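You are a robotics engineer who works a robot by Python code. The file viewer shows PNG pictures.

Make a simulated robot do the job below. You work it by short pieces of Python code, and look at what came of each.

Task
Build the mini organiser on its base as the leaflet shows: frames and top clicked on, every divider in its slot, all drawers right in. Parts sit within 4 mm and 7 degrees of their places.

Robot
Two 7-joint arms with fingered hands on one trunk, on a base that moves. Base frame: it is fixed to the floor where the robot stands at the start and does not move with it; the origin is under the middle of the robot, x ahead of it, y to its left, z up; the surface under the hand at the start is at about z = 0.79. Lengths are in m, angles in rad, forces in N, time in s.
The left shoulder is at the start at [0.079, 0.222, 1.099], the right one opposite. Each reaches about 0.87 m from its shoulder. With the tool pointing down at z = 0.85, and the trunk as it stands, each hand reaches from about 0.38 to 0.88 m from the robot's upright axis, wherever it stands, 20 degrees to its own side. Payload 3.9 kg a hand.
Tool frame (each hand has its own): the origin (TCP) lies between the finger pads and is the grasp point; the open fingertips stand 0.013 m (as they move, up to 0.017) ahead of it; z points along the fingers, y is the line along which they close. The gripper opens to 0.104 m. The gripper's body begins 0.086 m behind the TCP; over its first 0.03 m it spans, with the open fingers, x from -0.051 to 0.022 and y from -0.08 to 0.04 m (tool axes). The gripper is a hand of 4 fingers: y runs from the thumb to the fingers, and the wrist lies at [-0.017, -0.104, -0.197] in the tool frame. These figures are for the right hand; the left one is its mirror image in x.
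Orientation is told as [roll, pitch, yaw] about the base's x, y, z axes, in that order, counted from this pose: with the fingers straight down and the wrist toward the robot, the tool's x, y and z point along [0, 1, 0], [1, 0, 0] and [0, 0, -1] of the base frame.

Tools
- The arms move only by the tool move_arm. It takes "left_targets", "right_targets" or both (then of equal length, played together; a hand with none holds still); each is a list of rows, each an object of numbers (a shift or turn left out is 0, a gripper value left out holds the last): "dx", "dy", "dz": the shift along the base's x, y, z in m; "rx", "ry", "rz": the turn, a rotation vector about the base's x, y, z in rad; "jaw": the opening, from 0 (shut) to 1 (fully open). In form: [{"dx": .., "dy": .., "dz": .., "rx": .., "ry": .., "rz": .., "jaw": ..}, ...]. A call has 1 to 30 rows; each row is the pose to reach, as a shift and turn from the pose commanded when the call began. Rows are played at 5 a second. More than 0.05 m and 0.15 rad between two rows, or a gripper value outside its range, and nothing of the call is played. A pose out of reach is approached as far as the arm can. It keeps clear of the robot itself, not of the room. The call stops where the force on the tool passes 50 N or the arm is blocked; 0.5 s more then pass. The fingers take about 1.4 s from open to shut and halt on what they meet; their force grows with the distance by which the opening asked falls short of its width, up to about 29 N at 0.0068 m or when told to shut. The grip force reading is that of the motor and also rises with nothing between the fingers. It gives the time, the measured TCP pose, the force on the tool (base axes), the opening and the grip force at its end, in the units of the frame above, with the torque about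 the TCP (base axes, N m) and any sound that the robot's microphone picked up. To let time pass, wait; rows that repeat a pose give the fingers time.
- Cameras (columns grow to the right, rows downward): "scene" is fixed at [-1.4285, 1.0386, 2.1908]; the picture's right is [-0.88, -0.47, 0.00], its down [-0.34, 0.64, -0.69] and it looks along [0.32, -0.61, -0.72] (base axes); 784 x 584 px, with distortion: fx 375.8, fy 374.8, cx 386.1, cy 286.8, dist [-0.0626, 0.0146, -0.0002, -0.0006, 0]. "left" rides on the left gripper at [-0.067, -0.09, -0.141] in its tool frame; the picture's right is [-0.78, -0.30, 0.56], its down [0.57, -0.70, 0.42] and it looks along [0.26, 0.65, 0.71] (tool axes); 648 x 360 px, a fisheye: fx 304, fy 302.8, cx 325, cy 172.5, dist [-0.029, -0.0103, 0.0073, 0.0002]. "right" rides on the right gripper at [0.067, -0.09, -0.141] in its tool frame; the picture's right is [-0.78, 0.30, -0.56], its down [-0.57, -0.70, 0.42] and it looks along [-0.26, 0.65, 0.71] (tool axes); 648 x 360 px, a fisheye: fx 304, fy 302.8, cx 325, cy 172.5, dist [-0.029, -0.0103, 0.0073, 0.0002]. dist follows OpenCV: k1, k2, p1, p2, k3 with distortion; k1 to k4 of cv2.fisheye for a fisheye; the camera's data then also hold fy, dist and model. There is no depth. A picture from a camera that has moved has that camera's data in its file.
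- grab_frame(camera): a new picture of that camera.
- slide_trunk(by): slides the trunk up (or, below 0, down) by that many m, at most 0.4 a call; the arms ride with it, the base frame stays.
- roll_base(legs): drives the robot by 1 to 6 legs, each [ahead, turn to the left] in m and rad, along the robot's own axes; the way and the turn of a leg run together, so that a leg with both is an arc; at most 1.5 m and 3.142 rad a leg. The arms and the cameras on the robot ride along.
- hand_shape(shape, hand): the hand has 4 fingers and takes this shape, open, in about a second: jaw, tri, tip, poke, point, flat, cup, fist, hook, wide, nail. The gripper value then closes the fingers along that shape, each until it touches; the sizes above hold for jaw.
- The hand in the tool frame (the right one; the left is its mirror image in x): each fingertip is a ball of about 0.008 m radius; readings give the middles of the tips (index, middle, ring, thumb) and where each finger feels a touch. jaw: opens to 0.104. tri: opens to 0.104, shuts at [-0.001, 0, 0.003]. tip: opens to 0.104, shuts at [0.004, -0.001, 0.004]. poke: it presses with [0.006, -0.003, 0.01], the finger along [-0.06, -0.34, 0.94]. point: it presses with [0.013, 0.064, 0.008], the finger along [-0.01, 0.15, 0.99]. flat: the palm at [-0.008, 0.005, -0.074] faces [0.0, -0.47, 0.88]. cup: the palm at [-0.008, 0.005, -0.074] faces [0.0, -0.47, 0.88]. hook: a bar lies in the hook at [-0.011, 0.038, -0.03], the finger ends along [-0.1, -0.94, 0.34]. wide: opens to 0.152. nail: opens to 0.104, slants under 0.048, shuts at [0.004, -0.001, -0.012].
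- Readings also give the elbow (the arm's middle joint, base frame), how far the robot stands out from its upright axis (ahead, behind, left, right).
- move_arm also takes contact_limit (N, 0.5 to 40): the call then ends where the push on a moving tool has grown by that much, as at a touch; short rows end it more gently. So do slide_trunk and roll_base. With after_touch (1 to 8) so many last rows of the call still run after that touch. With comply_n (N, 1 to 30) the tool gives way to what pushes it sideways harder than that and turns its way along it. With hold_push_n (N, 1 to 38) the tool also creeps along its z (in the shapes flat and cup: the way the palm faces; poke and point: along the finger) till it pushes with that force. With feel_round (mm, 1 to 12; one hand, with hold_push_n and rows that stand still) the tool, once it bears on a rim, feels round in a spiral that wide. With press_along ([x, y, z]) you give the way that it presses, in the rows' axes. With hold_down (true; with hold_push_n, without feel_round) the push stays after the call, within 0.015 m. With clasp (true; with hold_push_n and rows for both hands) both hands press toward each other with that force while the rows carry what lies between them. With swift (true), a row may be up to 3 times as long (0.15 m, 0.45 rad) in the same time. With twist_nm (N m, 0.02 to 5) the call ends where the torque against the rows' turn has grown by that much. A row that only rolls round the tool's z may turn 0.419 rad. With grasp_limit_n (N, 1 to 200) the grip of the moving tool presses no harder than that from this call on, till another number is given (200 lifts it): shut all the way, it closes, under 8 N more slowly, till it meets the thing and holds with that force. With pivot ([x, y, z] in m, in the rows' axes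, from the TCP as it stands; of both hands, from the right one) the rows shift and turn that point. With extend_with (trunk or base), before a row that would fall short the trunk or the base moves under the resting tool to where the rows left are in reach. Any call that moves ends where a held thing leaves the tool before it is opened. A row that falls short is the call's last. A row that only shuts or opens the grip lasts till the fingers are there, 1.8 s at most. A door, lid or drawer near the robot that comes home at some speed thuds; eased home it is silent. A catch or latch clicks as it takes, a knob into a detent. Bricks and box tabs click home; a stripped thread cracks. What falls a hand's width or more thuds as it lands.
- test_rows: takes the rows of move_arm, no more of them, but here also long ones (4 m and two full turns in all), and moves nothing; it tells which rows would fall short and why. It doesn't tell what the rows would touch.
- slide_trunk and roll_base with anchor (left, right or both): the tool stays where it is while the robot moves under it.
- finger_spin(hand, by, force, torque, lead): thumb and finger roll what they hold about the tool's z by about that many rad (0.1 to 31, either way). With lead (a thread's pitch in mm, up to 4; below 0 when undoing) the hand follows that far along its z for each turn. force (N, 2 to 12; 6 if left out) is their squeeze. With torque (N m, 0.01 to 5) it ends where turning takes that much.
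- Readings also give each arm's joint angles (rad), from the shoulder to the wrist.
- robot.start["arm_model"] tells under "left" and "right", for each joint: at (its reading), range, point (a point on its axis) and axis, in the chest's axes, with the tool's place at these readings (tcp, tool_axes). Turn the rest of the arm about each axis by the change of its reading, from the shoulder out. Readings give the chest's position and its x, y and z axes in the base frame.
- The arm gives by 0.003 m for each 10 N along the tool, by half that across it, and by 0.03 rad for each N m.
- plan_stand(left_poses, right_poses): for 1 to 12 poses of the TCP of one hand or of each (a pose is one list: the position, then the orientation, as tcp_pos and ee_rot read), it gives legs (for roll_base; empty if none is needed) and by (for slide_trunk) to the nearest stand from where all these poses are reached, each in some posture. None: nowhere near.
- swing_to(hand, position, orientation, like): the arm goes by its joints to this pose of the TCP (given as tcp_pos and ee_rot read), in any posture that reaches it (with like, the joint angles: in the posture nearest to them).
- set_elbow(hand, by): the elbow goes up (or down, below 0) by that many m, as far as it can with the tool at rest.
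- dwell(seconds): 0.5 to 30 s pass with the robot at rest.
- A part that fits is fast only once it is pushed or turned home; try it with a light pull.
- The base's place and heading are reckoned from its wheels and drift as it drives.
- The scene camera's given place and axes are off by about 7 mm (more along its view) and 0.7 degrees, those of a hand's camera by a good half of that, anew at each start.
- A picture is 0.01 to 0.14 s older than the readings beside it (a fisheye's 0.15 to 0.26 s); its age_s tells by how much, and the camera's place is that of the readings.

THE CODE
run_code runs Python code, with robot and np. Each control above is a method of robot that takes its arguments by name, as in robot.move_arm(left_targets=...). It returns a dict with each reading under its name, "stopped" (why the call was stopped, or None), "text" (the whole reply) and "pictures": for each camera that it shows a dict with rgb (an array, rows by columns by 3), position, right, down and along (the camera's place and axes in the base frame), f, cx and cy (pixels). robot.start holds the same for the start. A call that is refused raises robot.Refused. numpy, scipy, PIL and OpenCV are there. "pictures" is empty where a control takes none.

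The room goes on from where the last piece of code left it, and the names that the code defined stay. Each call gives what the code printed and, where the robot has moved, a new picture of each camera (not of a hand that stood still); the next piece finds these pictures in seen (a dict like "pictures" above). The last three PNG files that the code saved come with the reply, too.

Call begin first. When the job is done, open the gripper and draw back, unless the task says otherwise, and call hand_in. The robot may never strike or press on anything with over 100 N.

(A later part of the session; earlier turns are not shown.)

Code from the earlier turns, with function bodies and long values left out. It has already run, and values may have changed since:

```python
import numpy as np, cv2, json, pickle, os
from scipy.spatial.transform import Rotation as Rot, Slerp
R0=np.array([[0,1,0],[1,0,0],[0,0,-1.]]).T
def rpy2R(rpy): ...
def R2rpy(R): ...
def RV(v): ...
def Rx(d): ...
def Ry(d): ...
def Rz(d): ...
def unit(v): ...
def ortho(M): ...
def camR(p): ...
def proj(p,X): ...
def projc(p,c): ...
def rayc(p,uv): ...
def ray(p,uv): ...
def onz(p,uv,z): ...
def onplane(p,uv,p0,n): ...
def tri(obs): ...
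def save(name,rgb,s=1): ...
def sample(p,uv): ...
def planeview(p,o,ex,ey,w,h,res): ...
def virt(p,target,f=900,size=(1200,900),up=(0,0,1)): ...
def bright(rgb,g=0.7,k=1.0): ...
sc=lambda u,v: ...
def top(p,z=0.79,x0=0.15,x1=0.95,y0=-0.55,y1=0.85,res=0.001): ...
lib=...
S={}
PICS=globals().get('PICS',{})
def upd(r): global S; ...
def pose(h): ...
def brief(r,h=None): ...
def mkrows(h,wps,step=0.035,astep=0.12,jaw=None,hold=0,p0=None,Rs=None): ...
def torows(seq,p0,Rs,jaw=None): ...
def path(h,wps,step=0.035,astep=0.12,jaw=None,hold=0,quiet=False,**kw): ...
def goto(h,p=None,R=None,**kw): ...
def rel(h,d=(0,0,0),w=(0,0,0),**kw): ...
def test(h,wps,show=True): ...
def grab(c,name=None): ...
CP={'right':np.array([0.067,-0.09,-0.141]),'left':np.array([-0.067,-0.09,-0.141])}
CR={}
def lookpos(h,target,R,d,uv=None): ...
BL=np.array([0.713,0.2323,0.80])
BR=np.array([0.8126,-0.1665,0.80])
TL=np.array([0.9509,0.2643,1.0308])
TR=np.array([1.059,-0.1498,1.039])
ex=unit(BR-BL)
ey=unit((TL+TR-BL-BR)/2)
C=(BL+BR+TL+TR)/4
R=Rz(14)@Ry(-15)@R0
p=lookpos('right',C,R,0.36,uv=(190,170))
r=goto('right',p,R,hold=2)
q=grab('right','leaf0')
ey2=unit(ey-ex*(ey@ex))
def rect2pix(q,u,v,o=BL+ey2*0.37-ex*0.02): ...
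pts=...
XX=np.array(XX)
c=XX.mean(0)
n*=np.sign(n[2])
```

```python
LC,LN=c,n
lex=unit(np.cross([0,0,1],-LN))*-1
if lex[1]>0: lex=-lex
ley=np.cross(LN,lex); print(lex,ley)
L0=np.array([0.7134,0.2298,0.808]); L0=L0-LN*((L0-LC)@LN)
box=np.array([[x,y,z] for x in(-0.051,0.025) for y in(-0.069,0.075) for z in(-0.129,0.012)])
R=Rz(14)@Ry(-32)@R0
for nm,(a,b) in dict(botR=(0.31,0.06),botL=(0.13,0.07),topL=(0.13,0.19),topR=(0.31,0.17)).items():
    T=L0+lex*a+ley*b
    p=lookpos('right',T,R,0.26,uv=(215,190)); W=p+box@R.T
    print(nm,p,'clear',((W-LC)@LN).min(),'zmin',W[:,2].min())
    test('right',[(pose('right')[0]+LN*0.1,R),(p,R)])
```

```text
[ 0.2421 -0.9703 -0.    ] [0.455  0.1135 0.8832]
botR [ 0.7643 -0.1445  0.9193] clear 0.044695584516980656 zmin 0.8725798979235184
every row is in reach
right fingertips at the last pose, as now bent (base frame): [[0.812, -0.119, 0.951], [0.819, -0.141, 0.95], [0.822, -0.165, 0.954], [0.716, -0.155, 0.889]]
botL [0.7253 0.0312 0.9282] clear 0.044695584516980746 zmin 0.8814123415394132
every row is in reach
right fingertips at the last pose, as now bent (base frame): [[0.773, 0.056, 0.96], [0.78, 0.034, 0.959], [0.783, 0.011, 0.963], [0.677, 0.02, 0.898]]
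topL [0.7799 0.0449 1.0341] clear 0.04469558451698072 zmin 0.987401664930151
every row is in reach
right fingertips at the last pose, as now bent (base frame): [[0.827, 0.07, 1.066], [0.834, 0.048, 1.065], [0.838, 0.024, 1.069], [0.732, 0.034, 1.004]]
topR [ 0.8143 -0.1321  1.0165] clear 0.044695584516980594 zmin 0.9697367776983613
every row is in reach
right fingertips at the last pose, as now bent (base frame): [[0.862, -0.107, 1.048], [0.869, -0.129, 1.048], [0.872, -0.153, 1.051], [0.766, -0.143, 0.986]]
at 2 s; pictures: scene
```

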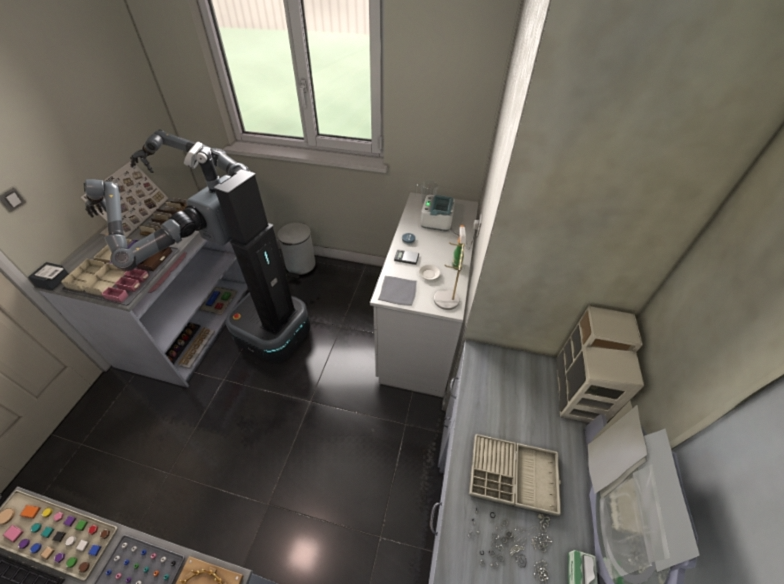

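```python
goto('right',pose('right')[0]+LN*0.04,R,jaw=0.1,hold=4)
def leafview(q,a0,a1,b0,b1,res=0.00018):
    return bright(planeview(q,L0+lex*a0+ley*b1,lex,-ley,a1-a0,b1-b0,res),0.7,1.2)
for nm,(a,b) in dict(topR=(0.31,0.17),topL=(0.13,0.19),botL=(0.13,0.08),botR=(0.31,0.08)).items():
    T=L0+lex*a+ley*b
    p=lookpos('right',T,R,0.26,uv=(215,190))
    goto('right',p,R,hold=2); grab('right','leaf_'+nm)
save('a.png',leafview(PICS['leaf_botL'],-0.01,0.26,-0.01,0.18))
save('b.png',leafview(PICS['leaf_botR'],0.16,0.43,-0.01,0.18))
save('c.png',leafview(PICS['leaf_topL'],-0.01,0.28,0.1,0.31))
```

```text
t=4.0 | r p=[ 0.7575 -0.0936  1.0856] rpy=[  0.1 -32.4  13.9] F=[0.2, -0.7, -0.1] T=[-0.03, 0.02, 0.03] gap=0.0115 gf=0.5 | left_mean force=[-0.31, -0.14, -0.02] | right_mean force=[-0.18, -0.17, 0.22] | right joints allow a turn about the tool's z of=[2.094, -0.175]
t=5.6 | r p=[ 0.8138 -0.1341  1.0178] rpy=[ -0.3 -32.1  14.3] F=[0.4, -0.9, -0.4] T=[0.04, -0.01, 0.03] gap=0.0105 gf=0.0 | left_mean force=[0.28, 0.09, 0.21] | right_mean force=[0.15, 0.02, 0.23] | right joints allow a turn about the tool's z of=[1.745, 0.0]
t=7.7 | r p=[0.7808 0.0483 1.0347] rpy=[  0.2 -31.9  13.8] F=[-0.1, 0.1, -0.5] T=[-0.02, 0.02, -0.01] gap=0.0105 gf=0.1 | left_mean force=[0.28, 0.0, 0.02] | right_mean force=[0.12, 0.01, 0.25] | right joints allow a turn about the tool's z of=[1.396, -0.349]
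t=9.2 | r p=[0.7299 0.031  0.9375] rpy=[  0.2 -31.9  13.8] F=[-0.3, -0.1, 0.2] T=[0.01, -0.01, -0.04] gap=0.0105 gf=0.0 | left_mean force=[-0.07, -0.19, -0.09] | right_mean force=[-0.23, -0.17, -0.14] | right joints allow a turn about the tool's z of=[1.92, -0.524]
t=11.0 | r p=[ 0.774  -0.1406  0.937 ] rpy=[ -0.3 -32.1  14. ] F=[-0.1, 0.2, -0.1] T=[-0.01, 0.02, 0.01] gap=0.0105 gf=0.1 | left_mean force=[0.4, -0.15, 0.02] | right_mean force=[-0.15, 0.15, -0.18] | right joints allow a turn about the tool's z of=[2.443, -0.175]
at 11 s; pictures: scene, right, a.png, b.png, c.png
```

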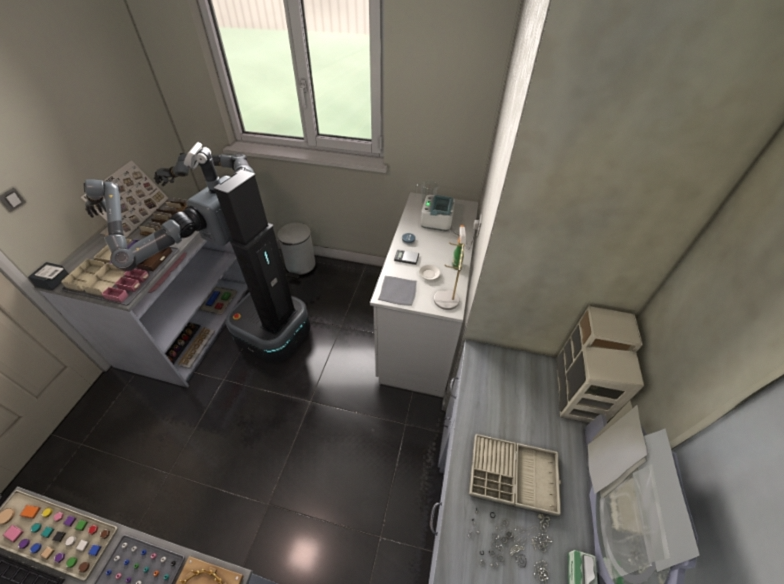

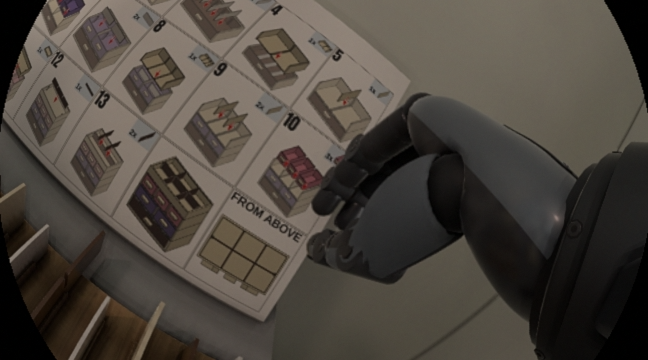

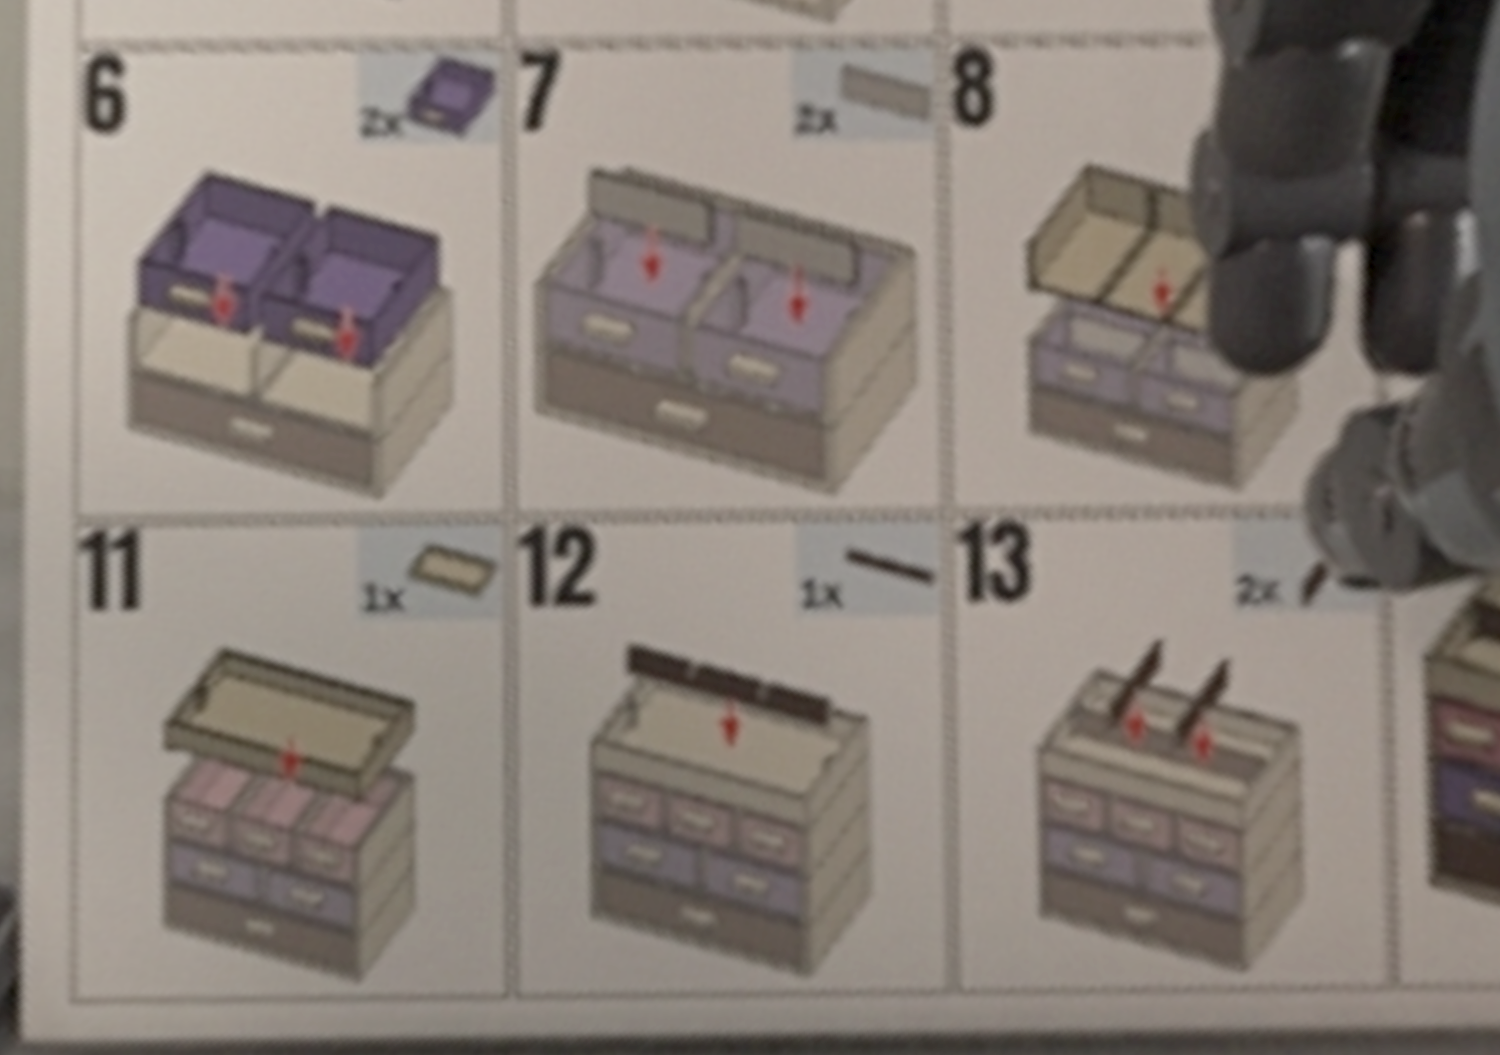

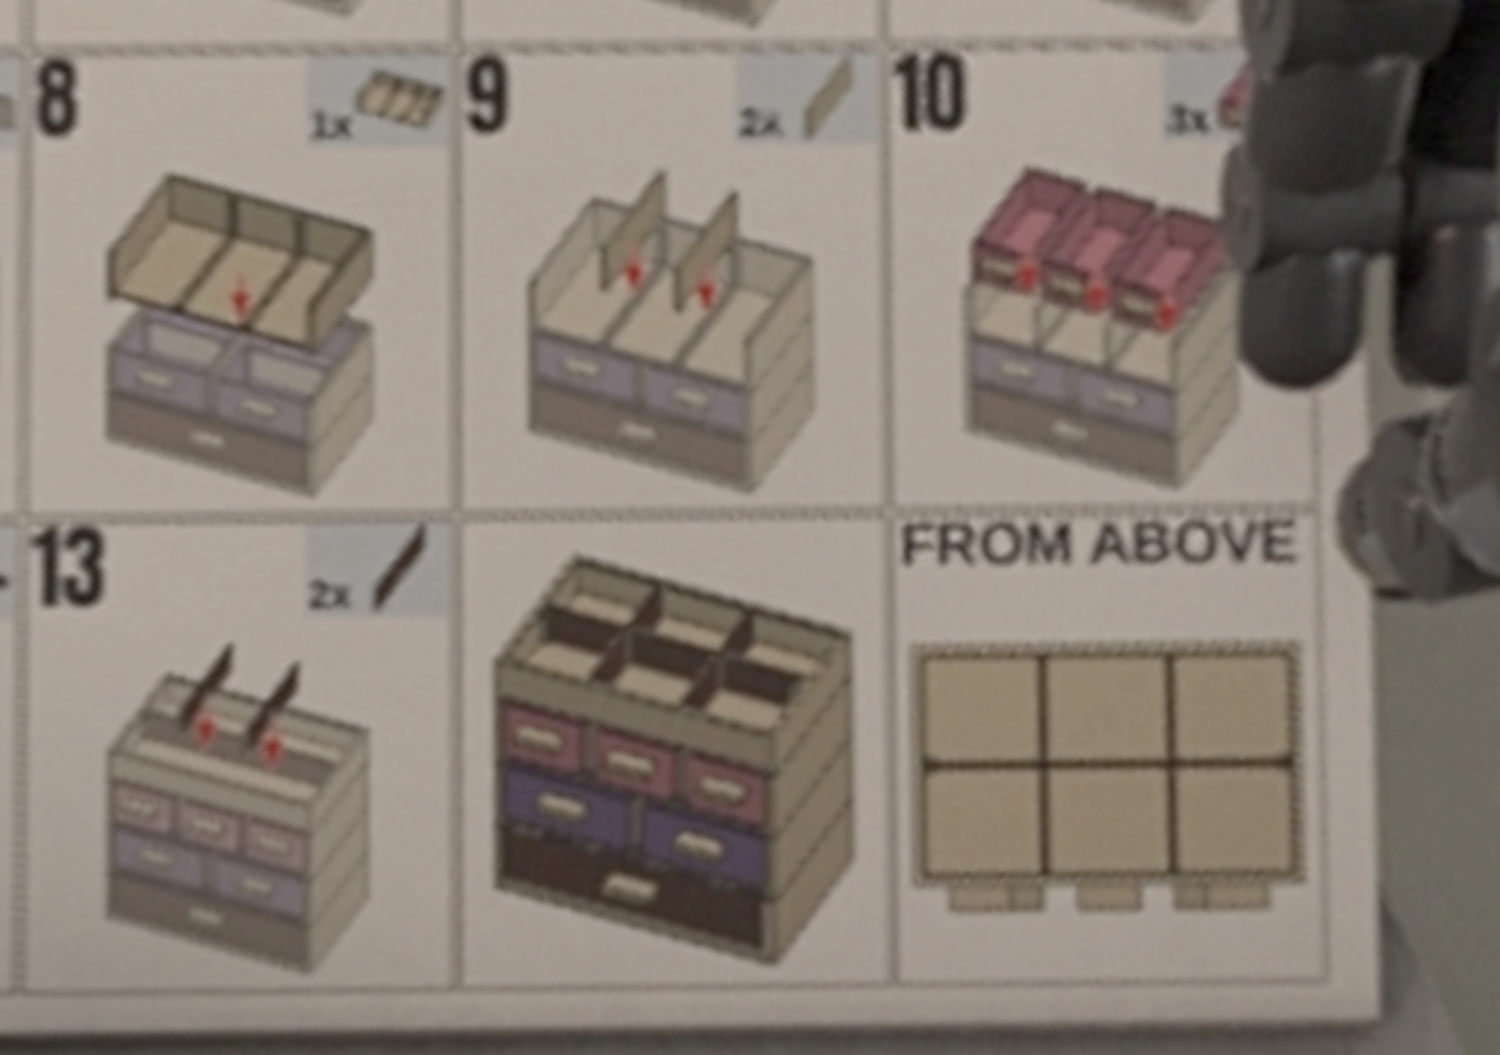

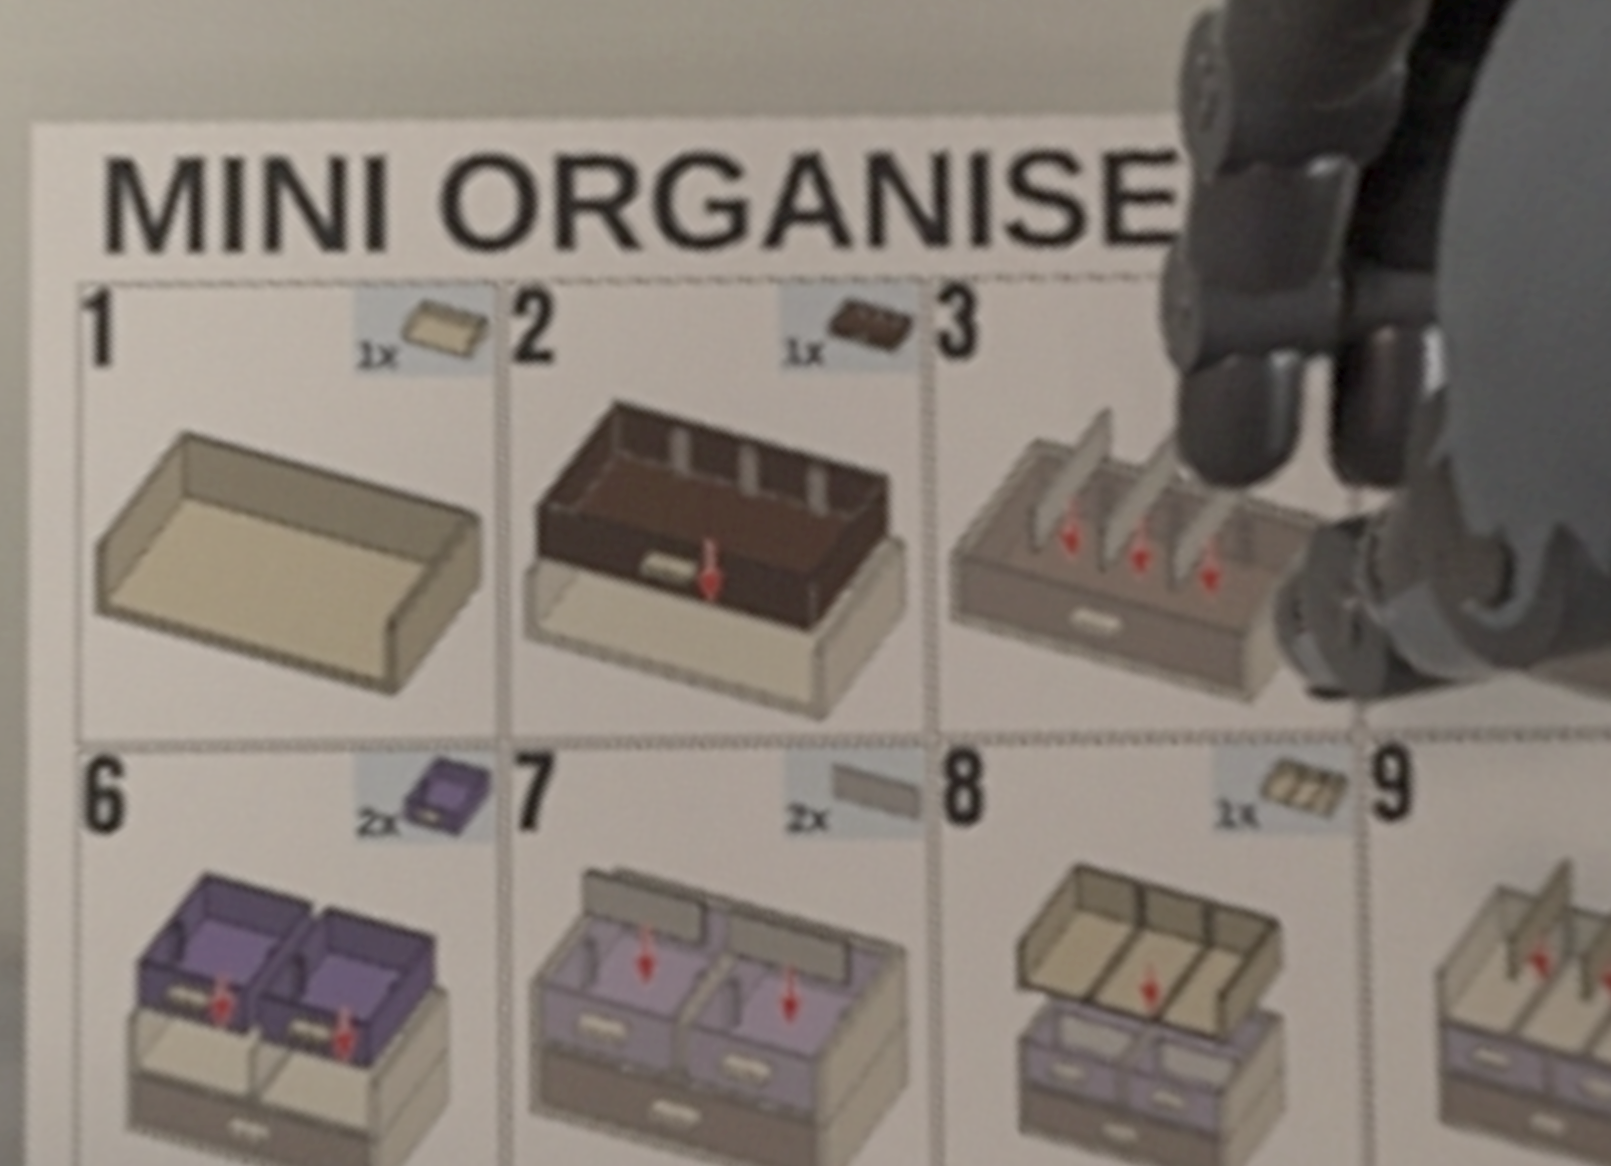

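```python
goto('right',[0.66,-0.12,1.02],Rz(14)@Ry(-10)@R0,jaw=1.0)
def view(h,name,T,R,d,uv=None,zmin=0.93,**kw):
    p=lookpos(h,T,R,d,uv)
    assert p[2]>=zmin,p
    r=goto(h,p,R,hold=2,quiet=True,**kw); 
    pp,RR=pose(h); print(name,pp,'err',round(np.linalg.norm(pp-p),4),round(np.degrees(Rot.from_matrix(RR@R.T).magnitude()),1),'q',S[h+'_joint angles'],'elb',S[h+'_elbow'])
    q=grab(h,name); q['target']=np.array(T); return q
B=np.array([0.47,-0.035,0.80])
view('right','rk0',[0.66,-0.10,0.82],Rz(14)@R0,0.32)
view('right','rk1',[0.62,0.06,0.82],Rz(14)@R0,0.32)
view('right','b0',B,Rz(24)@Ry(15)@R0,0.33)
view('right','b1',B,Rz(70)@Ry(5)@R0,0.33)
def vv(name,f=1500,size=(1200,900),T=None,up=(1,0,0),g=0.75,k=1.1):
    q=PICS[name]; v=virt(q,q['target'] if T is None else T,f,size,up); return v
save('a.png',bright(vv('rk0',1400)['rgb']));save('b.png',bright(vv('b0')['rgb']));save('c.png',bright(vv('b1')['rgb']))
```

```text
t=12.4 | r p=[ 0.6603 -0.1211  1.0209] rpy=[  0.2 -10.2  14.1] F=[0.0, 0.3, 0.0] T=[0.01, 0.0, -0.01] gap=0.1036 gf=0.1 | right joints allow a turn about the tool's z of=[2.443, -0.175]
rk0 [ 0.6076 -0.2155  0.9494] err 0.0029 0.2 q [1.04, 1.339, -0.845, 1.688, -1.766, 1.084, -2.775] elb [0.2406, -0.4659, 1.1178]
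rk1 [ 0.5679 -0.0596  0.9508] err 0.0026 0.2 q [1.237, 1.028, -0.942, 1.808, -2.014, 1.297, -2.349] elb [0.3124, -0.4019, 1.11]
b0 [ 0.4737 -0.1478  0.9508] err 0.0045 0.5 q [1.1, 1.351, -0.846, 1.981, -1.635, 1.367, -2.665] elb [0.2451, -0.4648, 1.1266]
b1 [ 0.4948 -0.1439  0.9494] err 0.0487 31.8 q [1.045, 1.302, -0.801, 1.888, -1.573, 1.3, -3.009] elb [0.25, -0.4625, 1.1105]
at 18 s; pictures: scene, right, a.png, b.png, c.png
```

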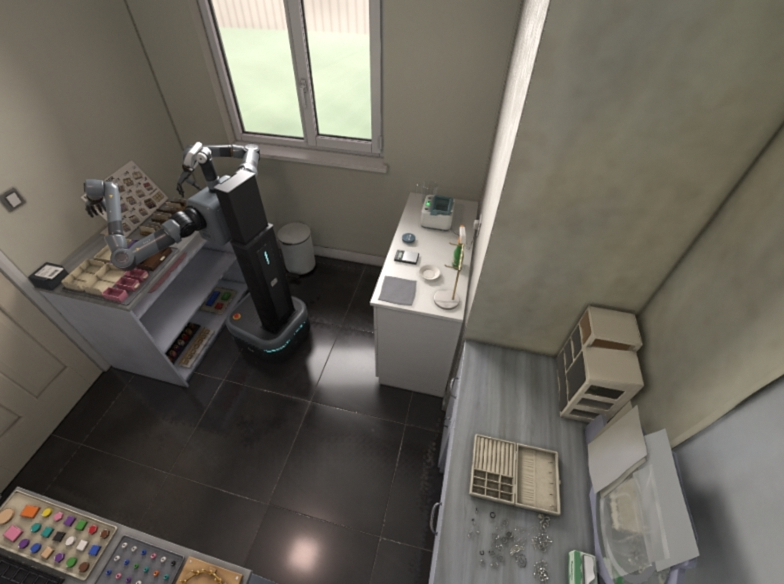

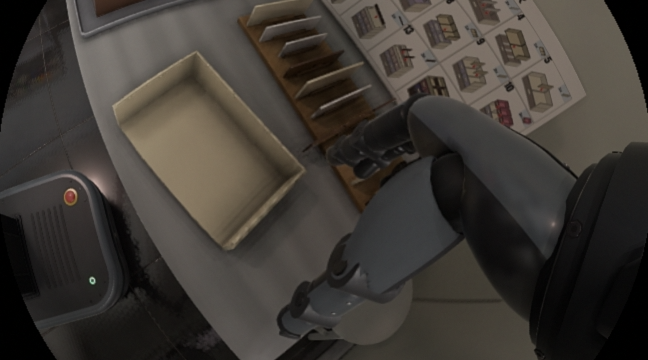

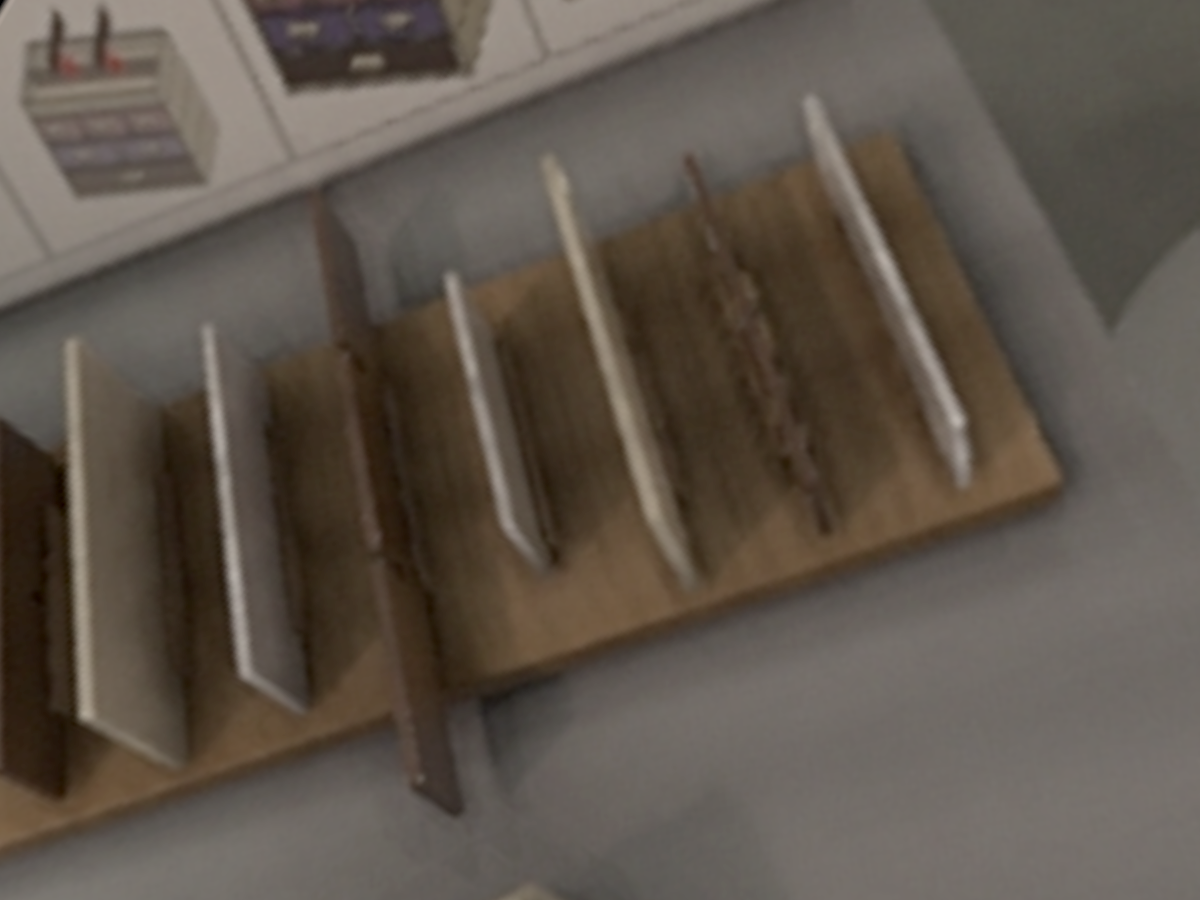

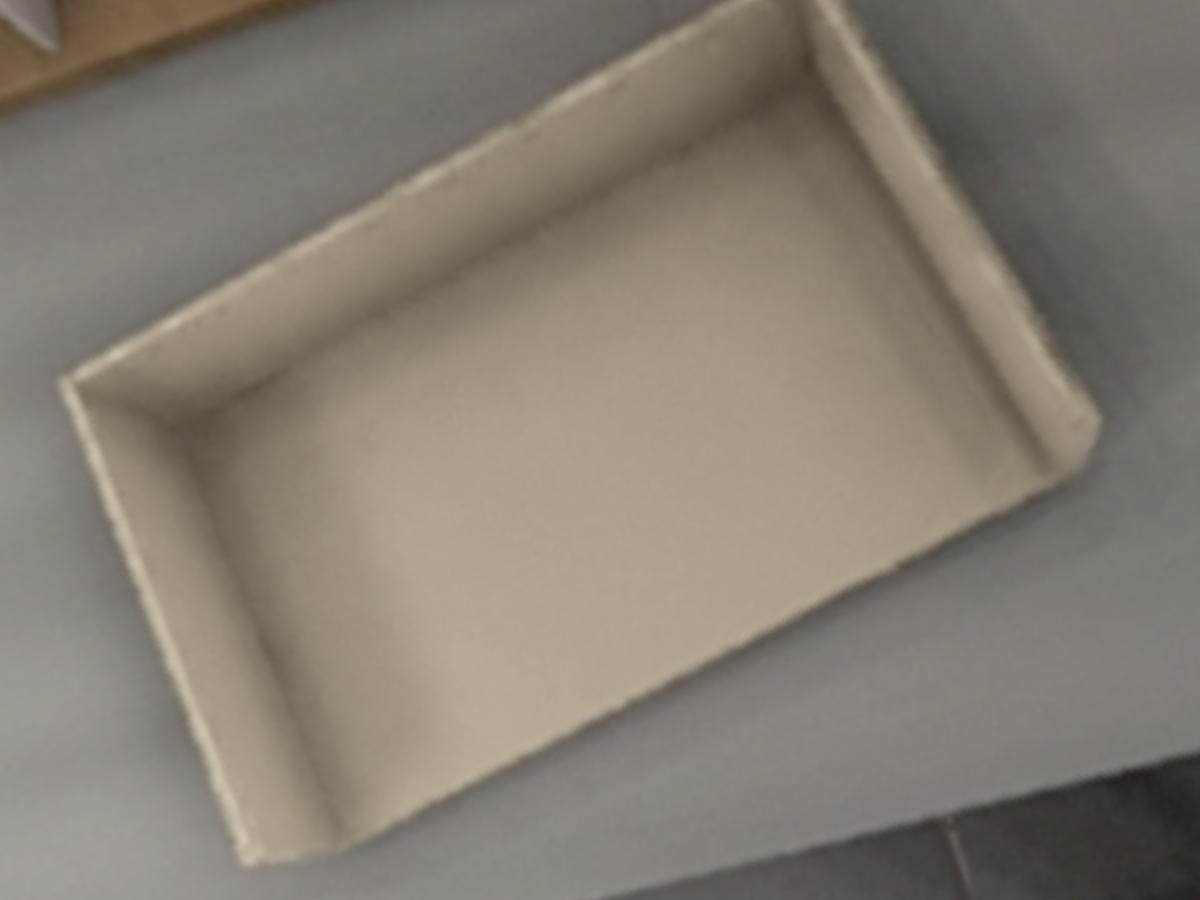

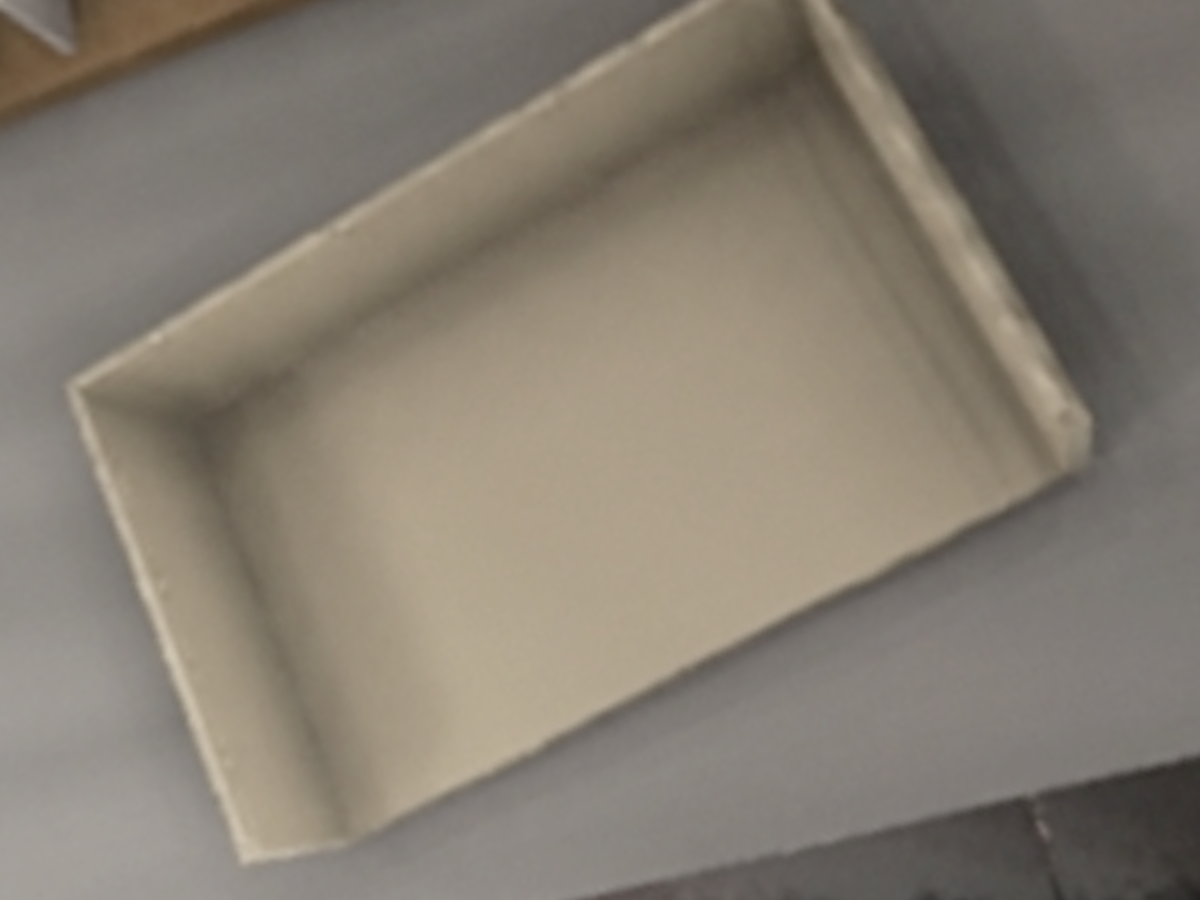

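```python
view('right','b2',B,Rz(-20)@Ry(10)@R0,0.33)
view('right','b3',B,Rz(-65)@Ry(0)@R0,0.34)
view('right','rk2',[0.62,0.0,0.82],Rz(-50)@Ry(-10)@R0,0.34)
view('right','b4',B,Rz(14)@Ry(-15)@R0,0.36)
goto('right',[0.5,-0.25,1.05],R0)
view('left','t0',[0.60,0.36,0.81],Rz(14)@Ry(10)@R0,0.36)
view('left','t1',[0.58,0.56,0.81],Rz(14)@Ry(10)@R0,0.36)
view('left','t2',[0.40,0.55,0.81],Rz(14)@Ry(15)@R0,0.36)
view('left','t3',[0.40,0.31,0.81],Rz(14)@Ry(15)@R0,0.36)
save('a.png',bright(vv('t1',1100)['rgb']));save('b.png',bright(vv('t2',1100)['rgb']));save('c.png',bright(vv('t3',1100)['rgb']))
```

```text
b2 [ 0.3808 -0.1123  0.9488] err 0.0013 0.2 q [1.218, 1.241, -0.852, 2.349, -1.831, 1.778, -1.492] elb [0.2718, -0.4474, 1.1307]
b3 [0.3366 0.0004 0.9456] err 0.0017 0.2 q [1.822, 0.555, -1.41, 1.962, -1.482, 2.004, -0.284] elb [0.3678, -0.2344, 1.207]
rk2 [0.4683 0.0205 0.949 ] err 0.0016 0.2 q [2.147, 0.475, -1.773, 1.662, -1.567, 1.712, -0.801] elb [0.3337, -0.1909, 1.2797]
b4 [ 0.4012 -0.1005  0.9371] err 0.0814 24.1 q [2.485, 1.056, -2.119, 2.51, -1.986, 1.178, -0.979] elb [0.2335, -0.3337, 1.35]
t=28.0 | r p=[ 0.5003 -0.2507  1.0518] rpy=[ 0.2 -0.3  0. ] F=[-0.5, 0.7, -0.1] T=[-0.04, -0.02, 0.03] gap=0.1026 gf=0.1 | right joints allow a turn about the tool's z of=[5.76, -0.349]
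t0 [0.5063 0.4472 0.9862] err 0.0014 0.3 q [0.178, 1.29, 0.222, 2.011, 1.176, -1.663, 0.618] elb [0.1303, 0.4996, 1.0307]
t1 [0.4885 0.6457 0.9892] err 0.0027 0.3 q [0.209, 1.356, 0.316, 1.426, 1.225, -1.571, 0.07] elb [0.131, 0.5076, 1.0535]
t2 [0.3218 0.6417 0.9917] err 0.0015 0.4 q [-0.443, 1.197, 0.997, 1.808, 1.33, -1.775, 0.035] elb [0.0079, 0.5001, 1.0205]
t3 [0.32   0.4132 0.9928] err 0.0126 0.5 q [-1.136, 1.297, 1.393, 2.51, 1.63, -1.452, 0.686] elb [-0.0667, 0.4824, 1.1276]
at 36 s; pictures: scene, right, left, a.png, b.png, c.png
```

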